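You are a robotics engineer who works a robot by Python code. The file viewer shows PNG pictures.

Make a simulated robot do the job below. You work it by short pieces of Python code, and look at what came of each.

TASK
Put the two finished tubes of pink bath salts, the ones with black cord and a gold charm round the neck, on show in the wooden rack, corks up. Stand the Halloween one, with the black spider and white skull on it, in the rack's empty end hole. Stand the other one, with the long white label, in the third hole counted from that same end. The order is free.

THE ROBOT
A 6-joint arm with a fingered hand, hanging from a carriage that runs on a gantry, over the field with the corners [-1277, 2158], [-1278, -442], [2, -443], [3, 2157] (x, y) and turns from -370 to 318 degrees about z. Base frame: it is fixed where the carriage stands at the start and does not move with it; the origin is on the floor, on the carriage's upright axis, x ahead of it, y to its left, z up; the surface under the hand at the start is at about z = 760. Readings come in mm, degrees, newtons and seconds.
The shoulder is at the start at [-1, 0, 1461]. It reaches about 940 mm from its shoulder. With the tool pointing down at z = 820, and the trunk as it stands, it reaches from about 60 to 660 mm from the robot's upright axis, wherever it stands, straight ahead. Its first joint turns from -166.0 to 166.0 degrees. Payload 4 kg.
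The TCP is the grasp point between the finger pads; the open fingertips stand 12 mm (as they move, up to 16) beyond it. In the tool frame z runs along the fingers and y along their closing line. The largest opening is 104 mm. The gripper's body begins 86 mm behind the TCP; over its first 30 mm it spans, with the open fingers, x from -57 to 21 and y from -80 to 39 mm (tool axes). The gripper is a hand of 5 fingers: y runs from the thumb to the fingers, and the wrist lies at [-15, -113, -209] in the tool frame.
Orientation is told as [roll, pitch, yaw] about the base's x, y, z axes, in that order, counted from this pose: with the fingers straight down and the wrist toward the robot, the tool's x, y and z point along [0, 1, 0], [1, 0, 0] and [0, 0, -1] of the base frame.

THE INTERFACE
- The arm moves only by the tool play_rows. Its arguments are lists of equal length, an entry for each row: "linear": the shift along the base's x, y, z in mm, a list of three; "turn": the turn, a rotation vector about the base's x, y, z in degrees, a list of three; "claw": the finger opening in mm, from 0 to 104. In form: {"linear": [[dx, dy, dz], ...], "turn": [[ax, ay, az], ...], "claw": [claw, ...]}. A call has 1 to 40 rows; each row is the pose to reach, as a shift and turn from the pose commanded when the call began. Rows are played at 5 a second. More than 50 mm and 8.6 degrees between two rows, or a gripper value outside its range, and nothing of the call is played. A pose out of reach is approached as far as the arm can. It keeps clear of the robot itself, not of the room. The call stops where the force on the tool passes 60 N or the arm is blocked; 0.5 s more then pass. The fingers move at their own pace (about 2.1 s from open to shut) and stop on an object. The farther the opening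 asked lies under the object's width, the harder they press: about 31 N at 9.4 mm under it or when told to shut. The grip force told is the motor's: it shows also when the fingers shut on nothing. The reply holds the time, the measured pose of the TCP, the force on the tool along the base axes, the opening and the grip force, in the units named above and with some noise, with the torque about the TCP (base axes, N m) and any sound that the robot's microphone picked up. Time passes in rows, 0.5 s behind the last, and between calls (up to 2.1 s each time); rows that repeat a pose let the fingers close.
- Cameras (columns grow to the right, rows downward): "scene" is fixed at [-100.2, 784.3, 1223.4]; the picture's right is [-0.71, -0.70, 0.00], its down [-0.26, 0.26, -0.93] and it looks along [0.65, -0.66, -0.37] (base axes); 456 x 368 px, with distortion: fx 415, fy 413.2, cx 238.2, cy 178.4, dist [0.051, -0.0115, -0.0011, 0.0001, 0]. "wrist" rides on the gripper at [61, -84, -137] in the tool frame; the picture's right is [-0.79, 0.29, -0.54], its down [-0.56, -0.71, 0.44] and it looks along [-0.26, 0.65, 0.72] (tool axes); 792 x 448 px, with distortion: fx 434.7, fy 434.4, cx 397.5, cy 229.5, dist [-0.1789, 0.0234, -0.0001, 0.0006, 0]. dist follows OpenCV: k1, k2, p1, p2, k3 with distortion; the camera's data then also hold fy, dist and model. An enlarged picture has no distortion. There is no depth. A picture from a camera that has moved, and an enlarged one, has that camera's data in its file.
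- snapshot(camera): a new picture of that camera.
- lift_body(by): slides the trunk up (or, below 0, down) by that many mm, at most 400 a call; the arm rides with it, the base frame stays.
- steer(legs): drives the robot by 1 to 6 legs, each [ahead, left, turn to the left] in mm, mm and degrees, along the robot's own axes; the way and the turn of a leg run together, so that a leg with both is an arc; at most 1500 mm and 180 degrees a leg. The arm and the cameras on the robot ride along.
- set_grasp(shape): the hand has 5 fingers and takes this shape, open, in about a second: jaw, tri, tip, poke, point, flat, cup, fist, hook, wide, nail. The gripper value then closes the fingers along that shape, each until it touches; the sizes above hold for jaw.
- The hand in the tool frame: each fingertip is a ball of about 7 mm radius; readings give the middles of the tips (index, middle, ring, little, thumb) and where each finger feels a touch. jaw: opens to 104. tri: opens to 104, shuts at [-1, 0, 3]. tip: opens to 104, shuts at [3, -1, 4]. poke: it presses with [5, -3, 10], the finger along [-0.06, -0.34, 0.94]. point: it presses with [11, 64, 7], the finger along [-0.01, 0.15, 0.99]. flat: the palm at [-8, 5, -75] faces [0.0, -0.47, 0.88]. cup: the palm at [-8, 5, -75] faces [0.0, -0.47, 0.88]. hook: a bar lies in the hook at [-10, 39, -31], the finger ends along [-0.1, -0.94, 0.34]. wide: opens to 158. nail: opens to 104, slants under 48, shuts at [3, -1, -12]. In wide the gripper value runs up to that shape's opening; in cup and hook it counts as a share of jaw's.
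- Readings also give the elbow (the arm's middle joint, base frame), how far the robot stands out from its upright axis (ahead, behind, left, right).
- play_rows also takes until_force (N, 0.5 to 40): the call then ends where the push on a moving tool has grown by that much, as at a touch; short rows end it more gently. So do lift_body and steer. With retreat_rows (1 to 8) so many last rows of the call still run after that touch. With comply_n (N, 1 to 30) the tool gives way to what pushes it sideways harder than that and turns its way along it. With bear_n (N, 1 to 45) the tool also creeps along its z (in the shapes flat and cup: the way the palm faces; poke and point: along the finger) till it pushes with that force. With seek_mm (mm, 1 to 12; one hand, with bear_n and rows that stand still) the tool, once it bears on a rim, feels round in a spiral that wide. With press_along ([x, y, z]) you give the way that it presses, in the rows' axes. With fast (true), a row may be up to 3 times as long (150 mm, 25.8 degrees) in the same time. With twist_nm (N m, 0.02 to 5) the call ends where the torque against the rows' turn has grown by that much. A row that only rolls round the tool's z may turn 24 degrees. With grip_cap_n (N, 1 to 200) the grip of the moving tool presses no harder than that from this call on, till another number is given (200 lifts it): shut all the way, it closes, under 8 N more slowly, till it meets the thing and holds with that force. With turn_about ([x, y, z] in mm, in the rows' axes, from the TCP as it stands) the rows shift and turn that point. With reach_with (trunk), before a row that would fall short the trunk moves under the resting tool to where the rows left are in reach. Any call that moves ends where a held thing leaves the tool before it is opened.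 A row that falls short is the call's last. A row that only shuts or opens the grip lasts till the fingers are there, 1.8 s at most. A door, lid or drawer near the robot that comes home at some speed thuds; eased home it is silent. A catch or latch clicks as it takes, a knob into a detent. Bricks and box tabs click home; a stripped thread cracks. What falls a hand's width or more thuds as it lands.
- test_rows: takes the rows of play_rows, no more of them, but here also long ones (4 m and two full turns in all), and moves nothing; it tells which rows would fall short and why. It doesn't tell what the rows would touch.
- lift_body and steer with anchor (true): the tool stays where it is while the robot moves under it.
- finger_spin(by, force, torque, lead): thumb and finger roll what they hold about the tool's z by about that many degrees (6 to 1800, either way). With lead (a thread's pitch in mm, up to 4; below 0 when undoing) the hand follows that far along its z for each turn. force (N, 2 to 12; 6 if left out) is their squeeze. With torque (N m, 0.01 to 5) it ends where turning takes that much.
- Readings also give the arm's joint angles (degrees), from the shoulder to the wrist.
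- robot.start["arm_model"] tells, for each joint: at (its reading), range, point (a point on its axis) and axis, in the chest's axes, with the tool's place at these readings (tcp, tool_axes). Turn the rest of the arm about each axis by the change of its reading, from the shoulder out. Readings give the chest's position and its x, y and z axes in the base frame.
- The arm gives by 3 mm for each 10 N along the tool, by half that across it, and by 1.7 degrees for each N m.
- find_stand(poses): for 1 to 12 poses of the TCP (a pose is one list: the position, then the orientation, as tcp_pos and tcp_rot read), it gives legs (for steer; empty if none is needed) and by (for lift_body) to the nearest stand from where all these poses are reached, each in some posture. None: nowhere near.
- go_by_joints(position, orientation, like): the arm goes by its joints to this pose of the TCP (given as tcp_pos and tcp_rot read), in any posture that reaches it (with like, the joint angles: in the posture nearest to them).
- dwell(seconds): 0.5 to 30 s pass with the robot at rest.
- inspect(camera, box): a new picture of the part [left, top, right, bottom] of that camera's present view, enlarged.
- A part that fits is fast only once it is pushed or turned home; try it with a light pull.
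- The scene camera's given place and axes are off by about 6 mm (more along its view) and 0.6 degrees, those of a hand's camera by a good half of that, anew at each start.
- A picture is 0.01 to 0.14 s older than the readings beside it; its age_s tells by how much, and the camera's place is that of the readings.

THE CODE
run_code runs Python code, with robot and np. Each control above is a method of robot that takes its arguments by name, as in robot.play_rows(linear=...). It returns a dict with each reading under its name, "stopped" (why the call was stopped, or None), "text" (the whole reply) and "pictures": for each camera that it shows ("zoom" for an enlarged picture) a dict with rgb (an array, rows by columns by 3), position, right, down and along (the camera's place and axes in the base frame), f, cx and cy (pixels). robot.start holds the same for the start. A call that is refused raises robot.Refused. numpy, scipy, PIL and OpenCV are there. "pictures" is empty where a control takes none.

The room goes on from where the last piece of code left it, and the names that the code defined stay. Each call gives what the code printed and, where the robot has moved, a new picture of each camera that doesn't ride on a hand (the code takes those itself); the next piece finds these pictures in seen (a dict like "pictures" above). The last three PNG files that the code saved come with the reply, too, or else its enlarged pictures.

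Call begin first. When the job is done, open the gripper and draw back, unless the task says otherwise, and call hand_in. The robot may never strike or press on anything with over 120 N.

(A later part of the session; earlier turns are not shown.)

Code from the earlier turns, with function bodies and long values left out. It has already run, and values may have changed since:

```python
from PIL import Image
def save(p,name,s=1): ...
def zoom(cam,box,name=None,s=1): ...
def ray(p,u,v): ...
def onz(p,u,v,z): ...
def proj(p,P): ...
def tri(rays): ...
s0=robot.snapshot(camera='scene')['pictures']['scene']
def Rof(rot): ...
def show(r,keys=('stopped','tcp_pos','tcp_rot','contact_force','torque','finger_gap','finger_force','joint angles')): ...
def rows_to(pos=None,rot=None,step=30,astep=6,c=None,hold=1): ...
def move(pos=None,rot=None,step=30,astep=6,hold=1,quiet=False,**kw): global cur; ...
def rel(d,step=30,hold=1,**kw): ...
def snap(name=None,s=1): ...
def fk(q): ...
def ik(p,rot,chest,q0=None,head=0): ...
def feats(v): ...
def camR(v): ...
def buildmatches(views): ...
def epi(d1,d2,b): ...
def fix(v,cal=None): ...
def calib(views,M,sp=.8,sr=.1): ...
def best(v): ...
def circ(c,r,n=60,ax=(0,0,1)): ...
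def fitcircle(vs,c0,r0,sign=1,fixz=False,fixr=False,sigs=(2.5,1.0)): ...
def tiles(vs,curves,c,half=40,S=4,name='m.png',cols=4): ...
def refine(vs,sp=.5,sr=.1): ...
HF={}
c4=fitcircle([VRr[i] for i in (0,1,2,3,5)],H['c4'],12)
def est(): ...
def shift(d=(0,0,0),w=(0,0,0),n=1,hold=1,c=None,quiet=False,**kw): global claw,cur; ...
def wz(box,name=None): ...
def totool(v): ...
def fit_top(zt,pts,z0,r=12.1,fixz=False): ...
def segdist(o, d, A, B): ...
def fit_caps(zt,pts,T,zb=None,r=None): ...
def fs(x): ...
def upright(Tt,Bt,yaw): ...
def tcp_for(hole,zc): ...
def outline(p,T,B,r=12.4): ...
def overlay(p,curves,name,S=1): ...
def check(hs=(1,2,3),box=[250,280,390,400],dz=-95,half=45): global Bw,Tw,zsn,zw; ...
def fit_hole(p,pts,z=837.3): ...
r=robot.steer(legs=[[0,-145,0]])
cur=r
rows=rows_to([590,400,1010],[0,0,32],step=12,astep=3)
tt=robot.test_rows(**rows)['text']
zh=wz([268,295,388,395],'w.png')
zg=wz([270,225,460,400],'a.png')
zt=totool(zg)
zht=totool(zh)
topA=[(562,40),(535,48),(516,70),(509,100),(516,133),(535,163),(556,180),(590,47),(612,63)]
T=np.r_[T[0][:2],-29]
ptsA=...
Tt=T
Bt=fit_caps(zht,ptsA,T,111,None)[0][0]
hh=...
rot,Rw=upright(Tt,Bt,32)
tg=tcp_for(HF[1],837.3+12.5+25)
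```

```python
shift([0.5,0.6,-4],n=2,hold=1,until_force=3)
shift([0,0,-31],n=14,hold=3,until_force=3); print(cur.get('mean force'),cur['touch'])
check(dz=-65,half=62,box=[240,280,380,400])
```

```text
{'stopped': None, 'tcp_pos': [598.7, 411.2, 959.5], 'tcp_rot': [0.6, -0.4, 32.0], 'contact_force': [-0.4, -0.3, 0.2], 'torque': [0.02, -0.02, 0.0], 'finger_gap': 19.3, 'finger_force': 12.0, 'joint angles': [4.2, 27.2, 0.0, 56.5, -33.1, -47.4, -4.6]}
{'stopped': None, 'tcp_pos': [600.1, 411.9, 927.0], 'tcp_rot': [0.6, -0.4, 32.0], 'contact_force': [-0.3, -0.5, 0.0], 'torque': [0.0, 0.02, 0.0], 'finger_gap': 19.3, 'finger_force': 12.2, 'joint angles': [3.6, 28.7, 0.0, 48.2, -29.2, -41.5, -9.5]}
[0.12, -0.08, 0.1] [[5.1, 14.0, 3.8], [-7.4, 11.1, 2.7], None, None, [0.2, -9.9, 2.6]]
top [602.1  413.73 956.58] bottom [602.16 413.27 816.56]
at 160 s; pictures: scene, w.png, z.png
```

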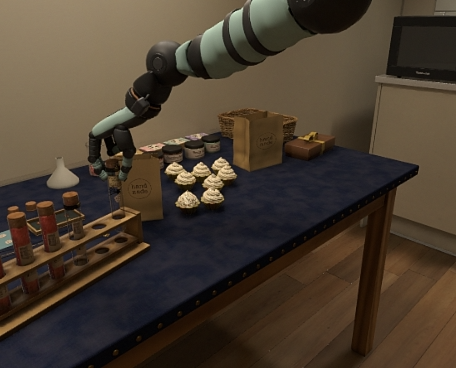

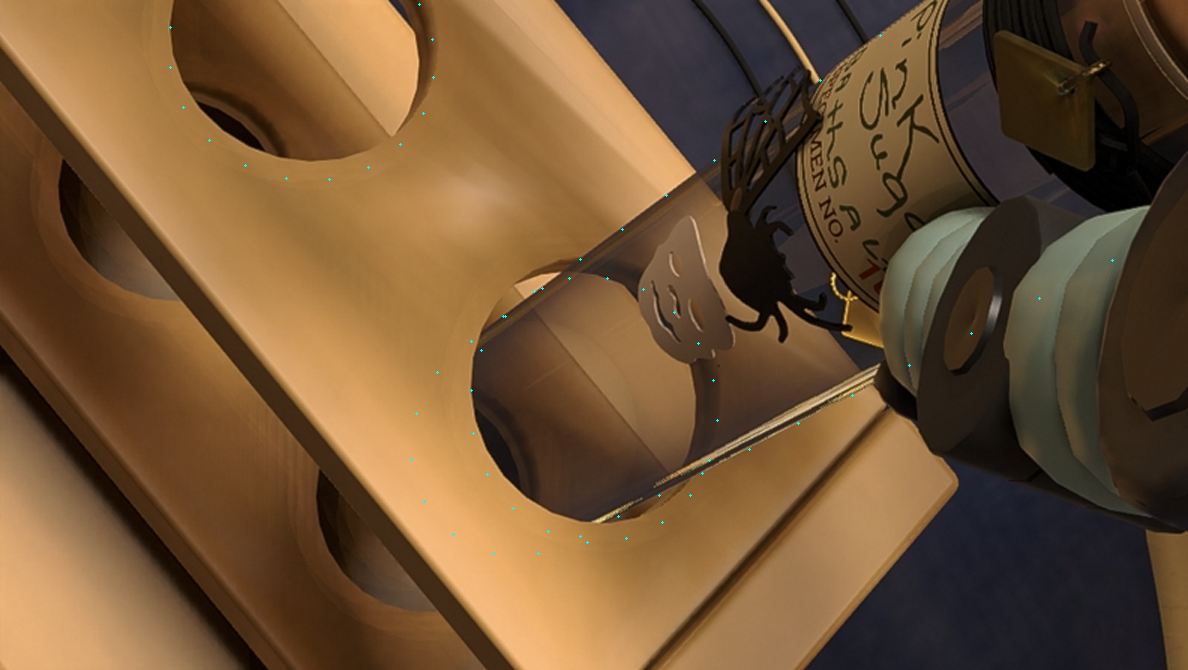

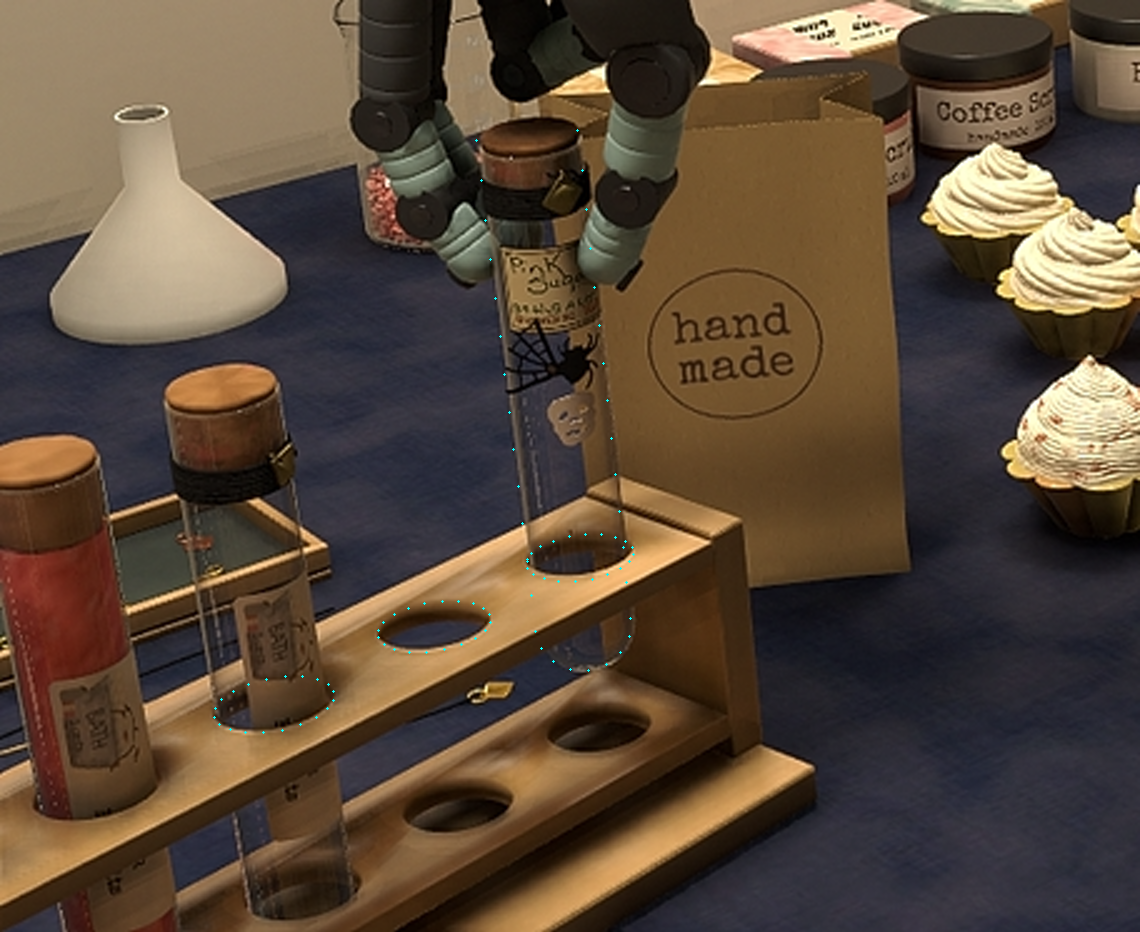

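```python
shift([0,-0.3,-26],n=13,hold=2,until_force=3); print(cur.get('mean force'),cur['touch'])
if cur['stopped'] is None:
    shift([0,0,-11],n=15,hold=2,until_force=2); print(cur.get('mean force'),cur['touch'])
check(dz=-55,half=62,box=[240,260,420,420])
```

```text
{'stopped': None, 'tcp_pos': [598.9, 410.7, 902.4], 'tcp_rot': [0.6, -0.4, 32.0], 'contact_force': [-0.7, 0.1, -0.3], 'torque': [0.04, 0.0, 0.01], 'finger_gap': 19.3, 'finger_force': 11.8, 'joint angles': [3.4, 31.4, 0.0, 38.4, -26.3, -35.2, -13.6]}
[-0.03, -0.41, -0.61] [[4.9, 14.1, 3.8], [-6.4, 12.1, 2.8], None, None, [0.0, -10.4, 3.2]]
{'stopped': "stopped in row 13: the force on the tool changed by as much as was asked; the commanded pose now lies on the row's line, as far along as the tool got", 'tcp_pos': [600.4, 410.6, 895.4], 'tcp_rot': [0.5, -0.4, 32.0], 'contact_force': [-0.5, 0.4, 1.2], 'torque': [0.0, -0.02, 0.01], 'finger_gap': 18.5, 'finger_force': 12.2, 'joint angles': [3.2, 32.6, 0.0, 35.0, -25.5, -33.1, -14.8]}
None [[5.0, 14.6, 4.3], [-7.1, 14.3, 4.0], None, None, [-1.5, -10.0, 2.8]]
top [602.78 412.17 924.43] bottom [602.97 411.5  784.41]
at 166 s; pictures: scene, w.png, z.png
```

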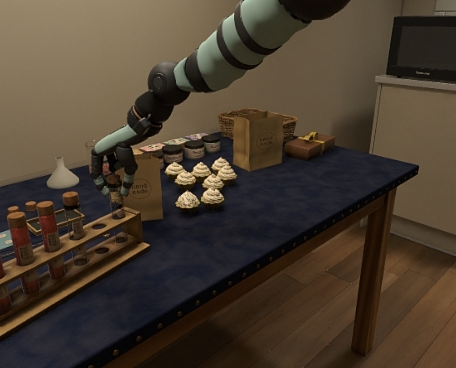

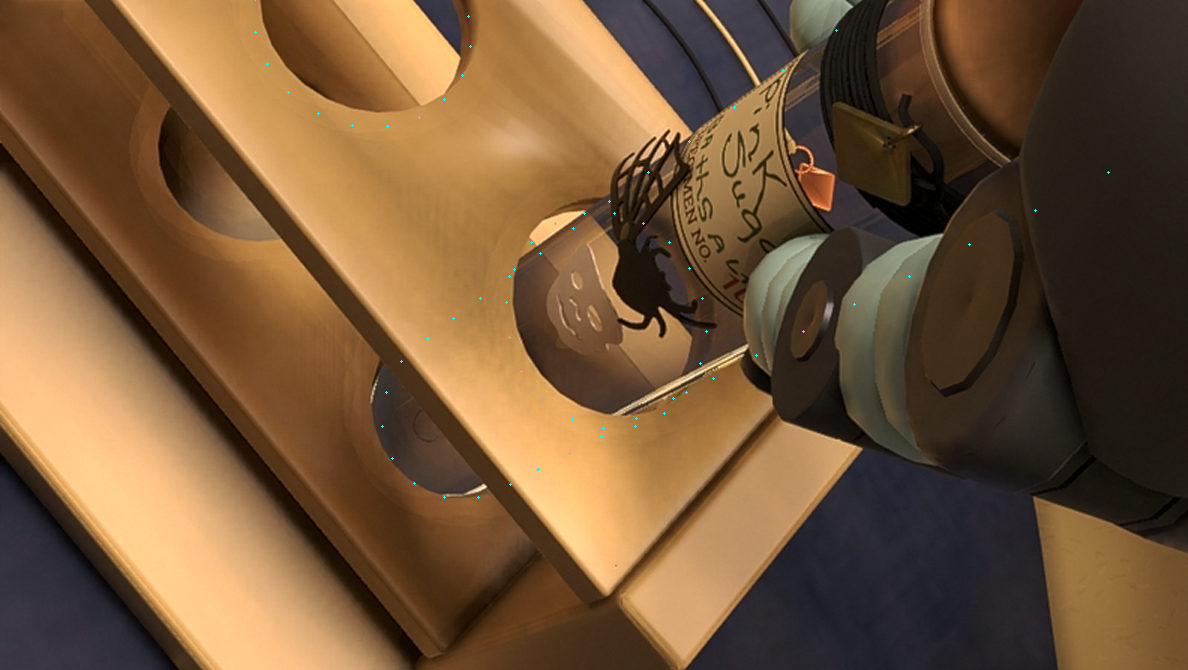

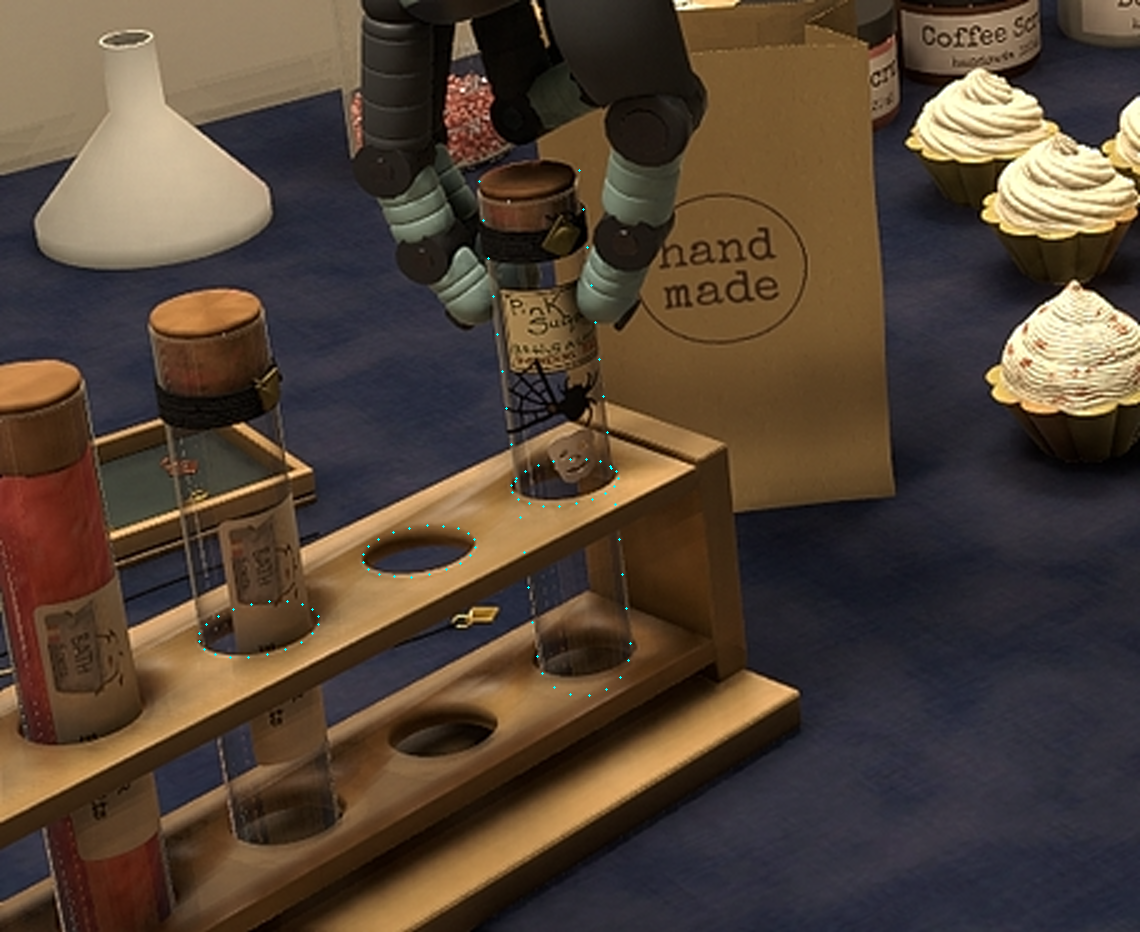

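```python
claw=19
shift(c=52,n=8,hold=3); print(cur.get('touch'))
shift([0,0,60],n=12,hold=1,until_force=4)
if cur['stopped'] is None:
    shift([0,0,70],n=4,hold=1)
    claw=100
    move([480,420,1030],[0,0,5],step=20,astep=4,hold=3)
    cur=robot.dwell(seconds=3)
p=best(snap('w.png'))
for nm,c in (('A',[601.8,412.2,922]),('B',[582.8,506.6,922]),('c4',c4[:3])):
    print(nm,fitcircle([p],c,12.1,fixz=True,fixr=True))
z=zoom('scene',[0,170,170,320],'z.png',2)
s1=robot.snapshot(camera='scene')['pictures']['scene']
Image.fromarray(np.hstack([s0['rgb'],s1['rgb']])).resize((1824,736),Image.LANCZOS).save('cmp.png')
```

```text
{'stopped': None, 'tcp_pos': [600.1, 410.6, 895.0], 'tcp_rot': [0.6, -0.4, 32.0], 'contact_force': [-0.3, -0.7, 0.5], 'torque': [0.01, 0.0, -0.02], 'finger_gap': 51.3, 'finger_force': 0.0, 'joint angles': [3.2, 32.6, 0.0, 34.9, -25.5, -33.0, -14.8]}
None
{'stopped': None, 'tcp_pos': [599.4, 412.0, 954.4], 'tcp_rot': [0.6, -0.4, 32.0], 'contact_force': [0.3, -0.2, 0.4], 'torque': [0.0, 0.0, -0.03], 'finger_gap': 51.3, 'finger_force': 0.2, 'joint angles': [4.1, 27.4, 0.0, 55.4, -32.5, -46.6, -5.4]}
{'stopped': None, 'tcp_pos': [599.5, 411.2, 1023.9], 'tcp_rot': [0.5, -0.4, 32.0], 'contact_force': [-0.2, -0.7, -1.0], 'torque': [0.0, 0.0, 0.0], 'finger_gap': 51.3, 'finger_force': 0.1, 'joint angles': [5.6, 27.2, 0.0, 68.7, -44.3, -56.9, 7.7]}
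{'stopped': None, 'tcp_pos': [479.3, 420.0, 1031.1], 'tcp_rot': [0.3, -0.4, 5.3], 'contact_force': [0.0, 0.5, 0.1], 'torque': [0.01, 0.02, -0.05], 'finger_gap': 96.6, 'finger_force': 0.0, 'joint angles': [-11.4, 2.4, 0.0, 104.6, 9.0, -69.5, -3.7]}
A [600.43 411.52 922.    12.1 ]
B [583.22 507.   922.    12.1 ]
c4 [573.39 553.77 921.96  12.1 ]
at 179 s; pictures: scene, w.png, z.png, cmp.png
```

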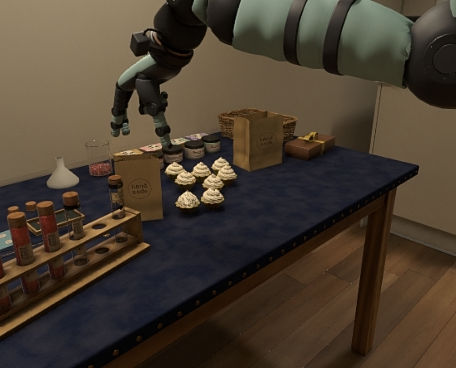

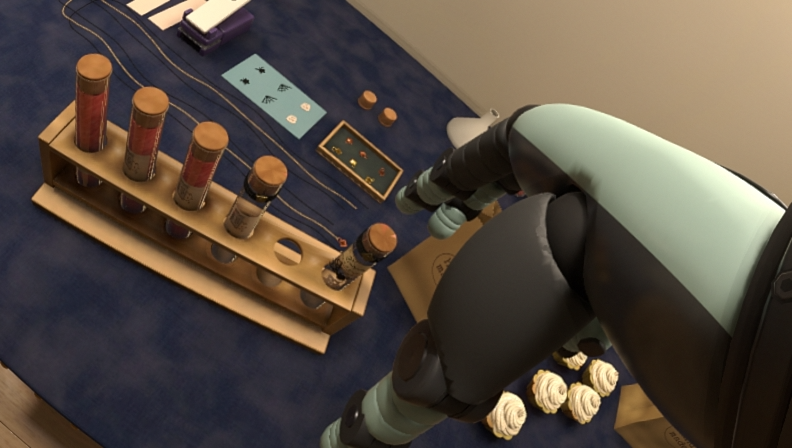

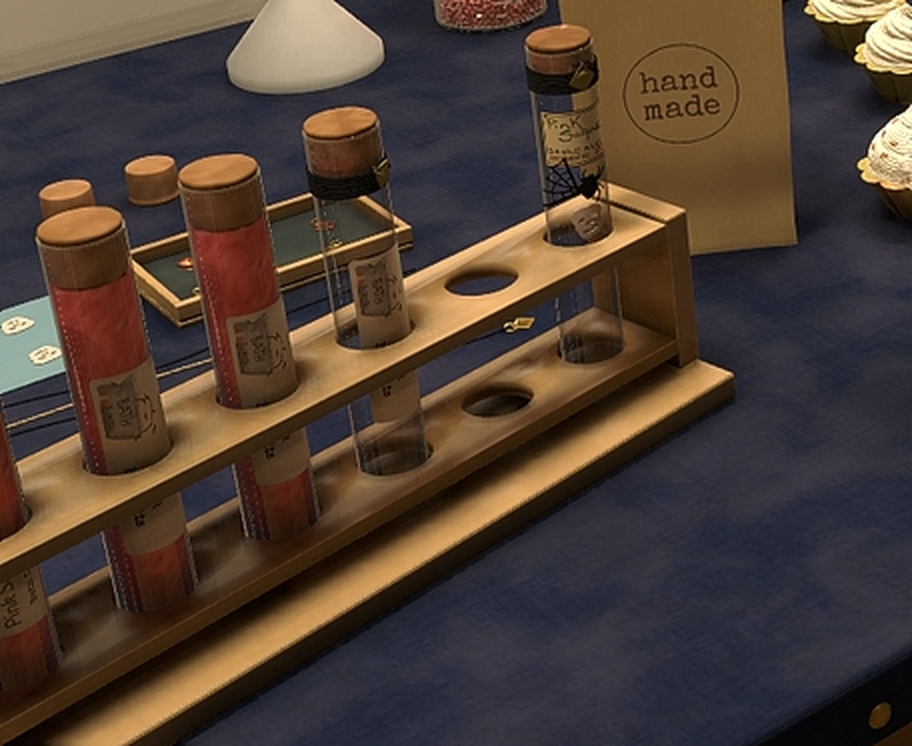

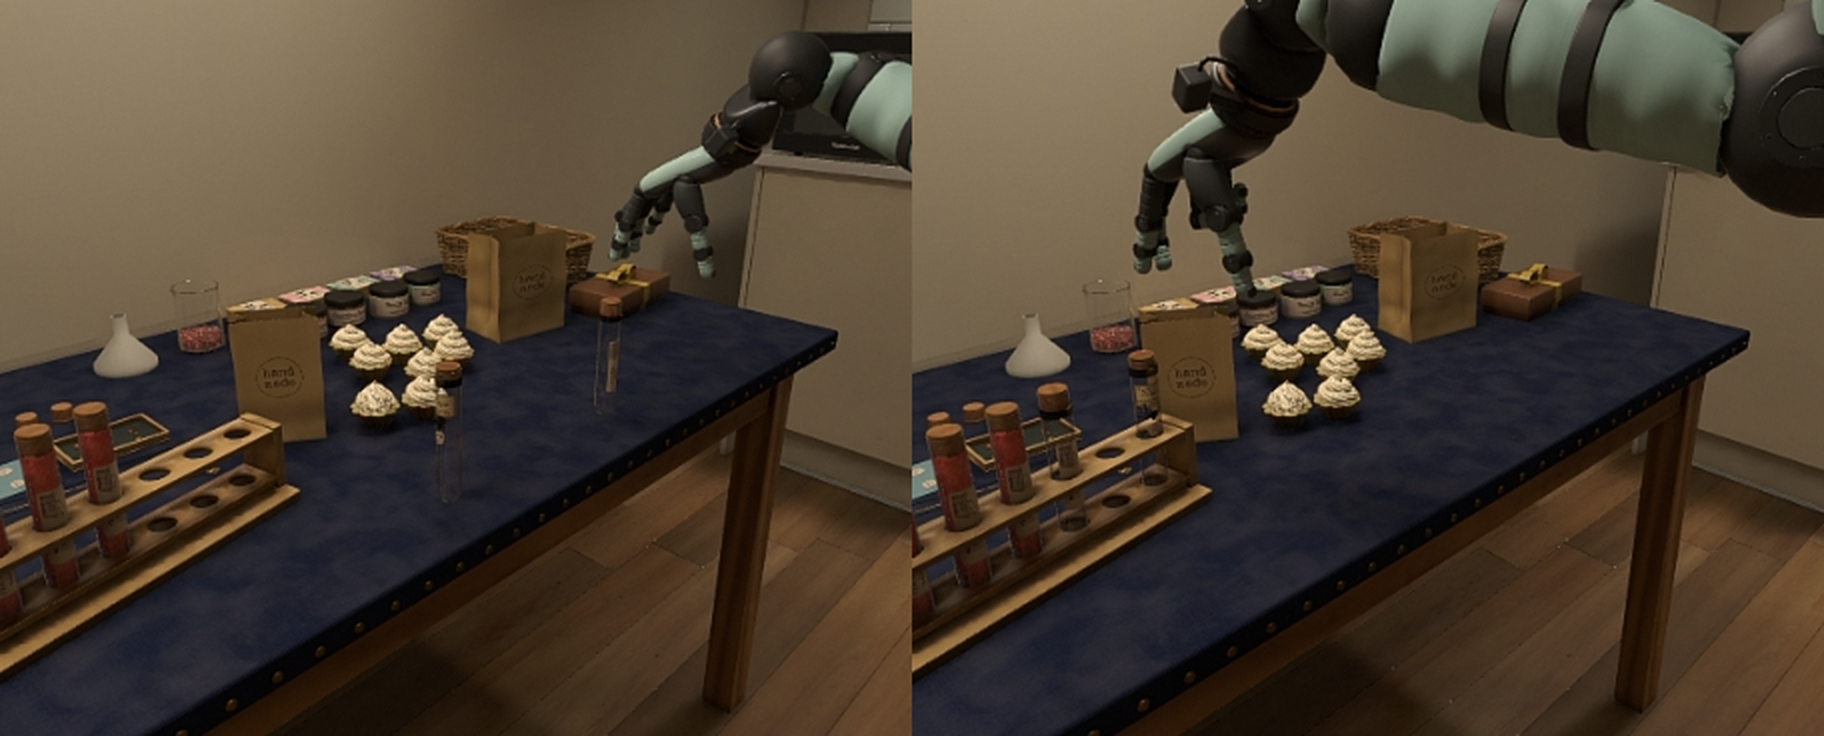

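Request:
hand_in()

```text
Handed in.
```

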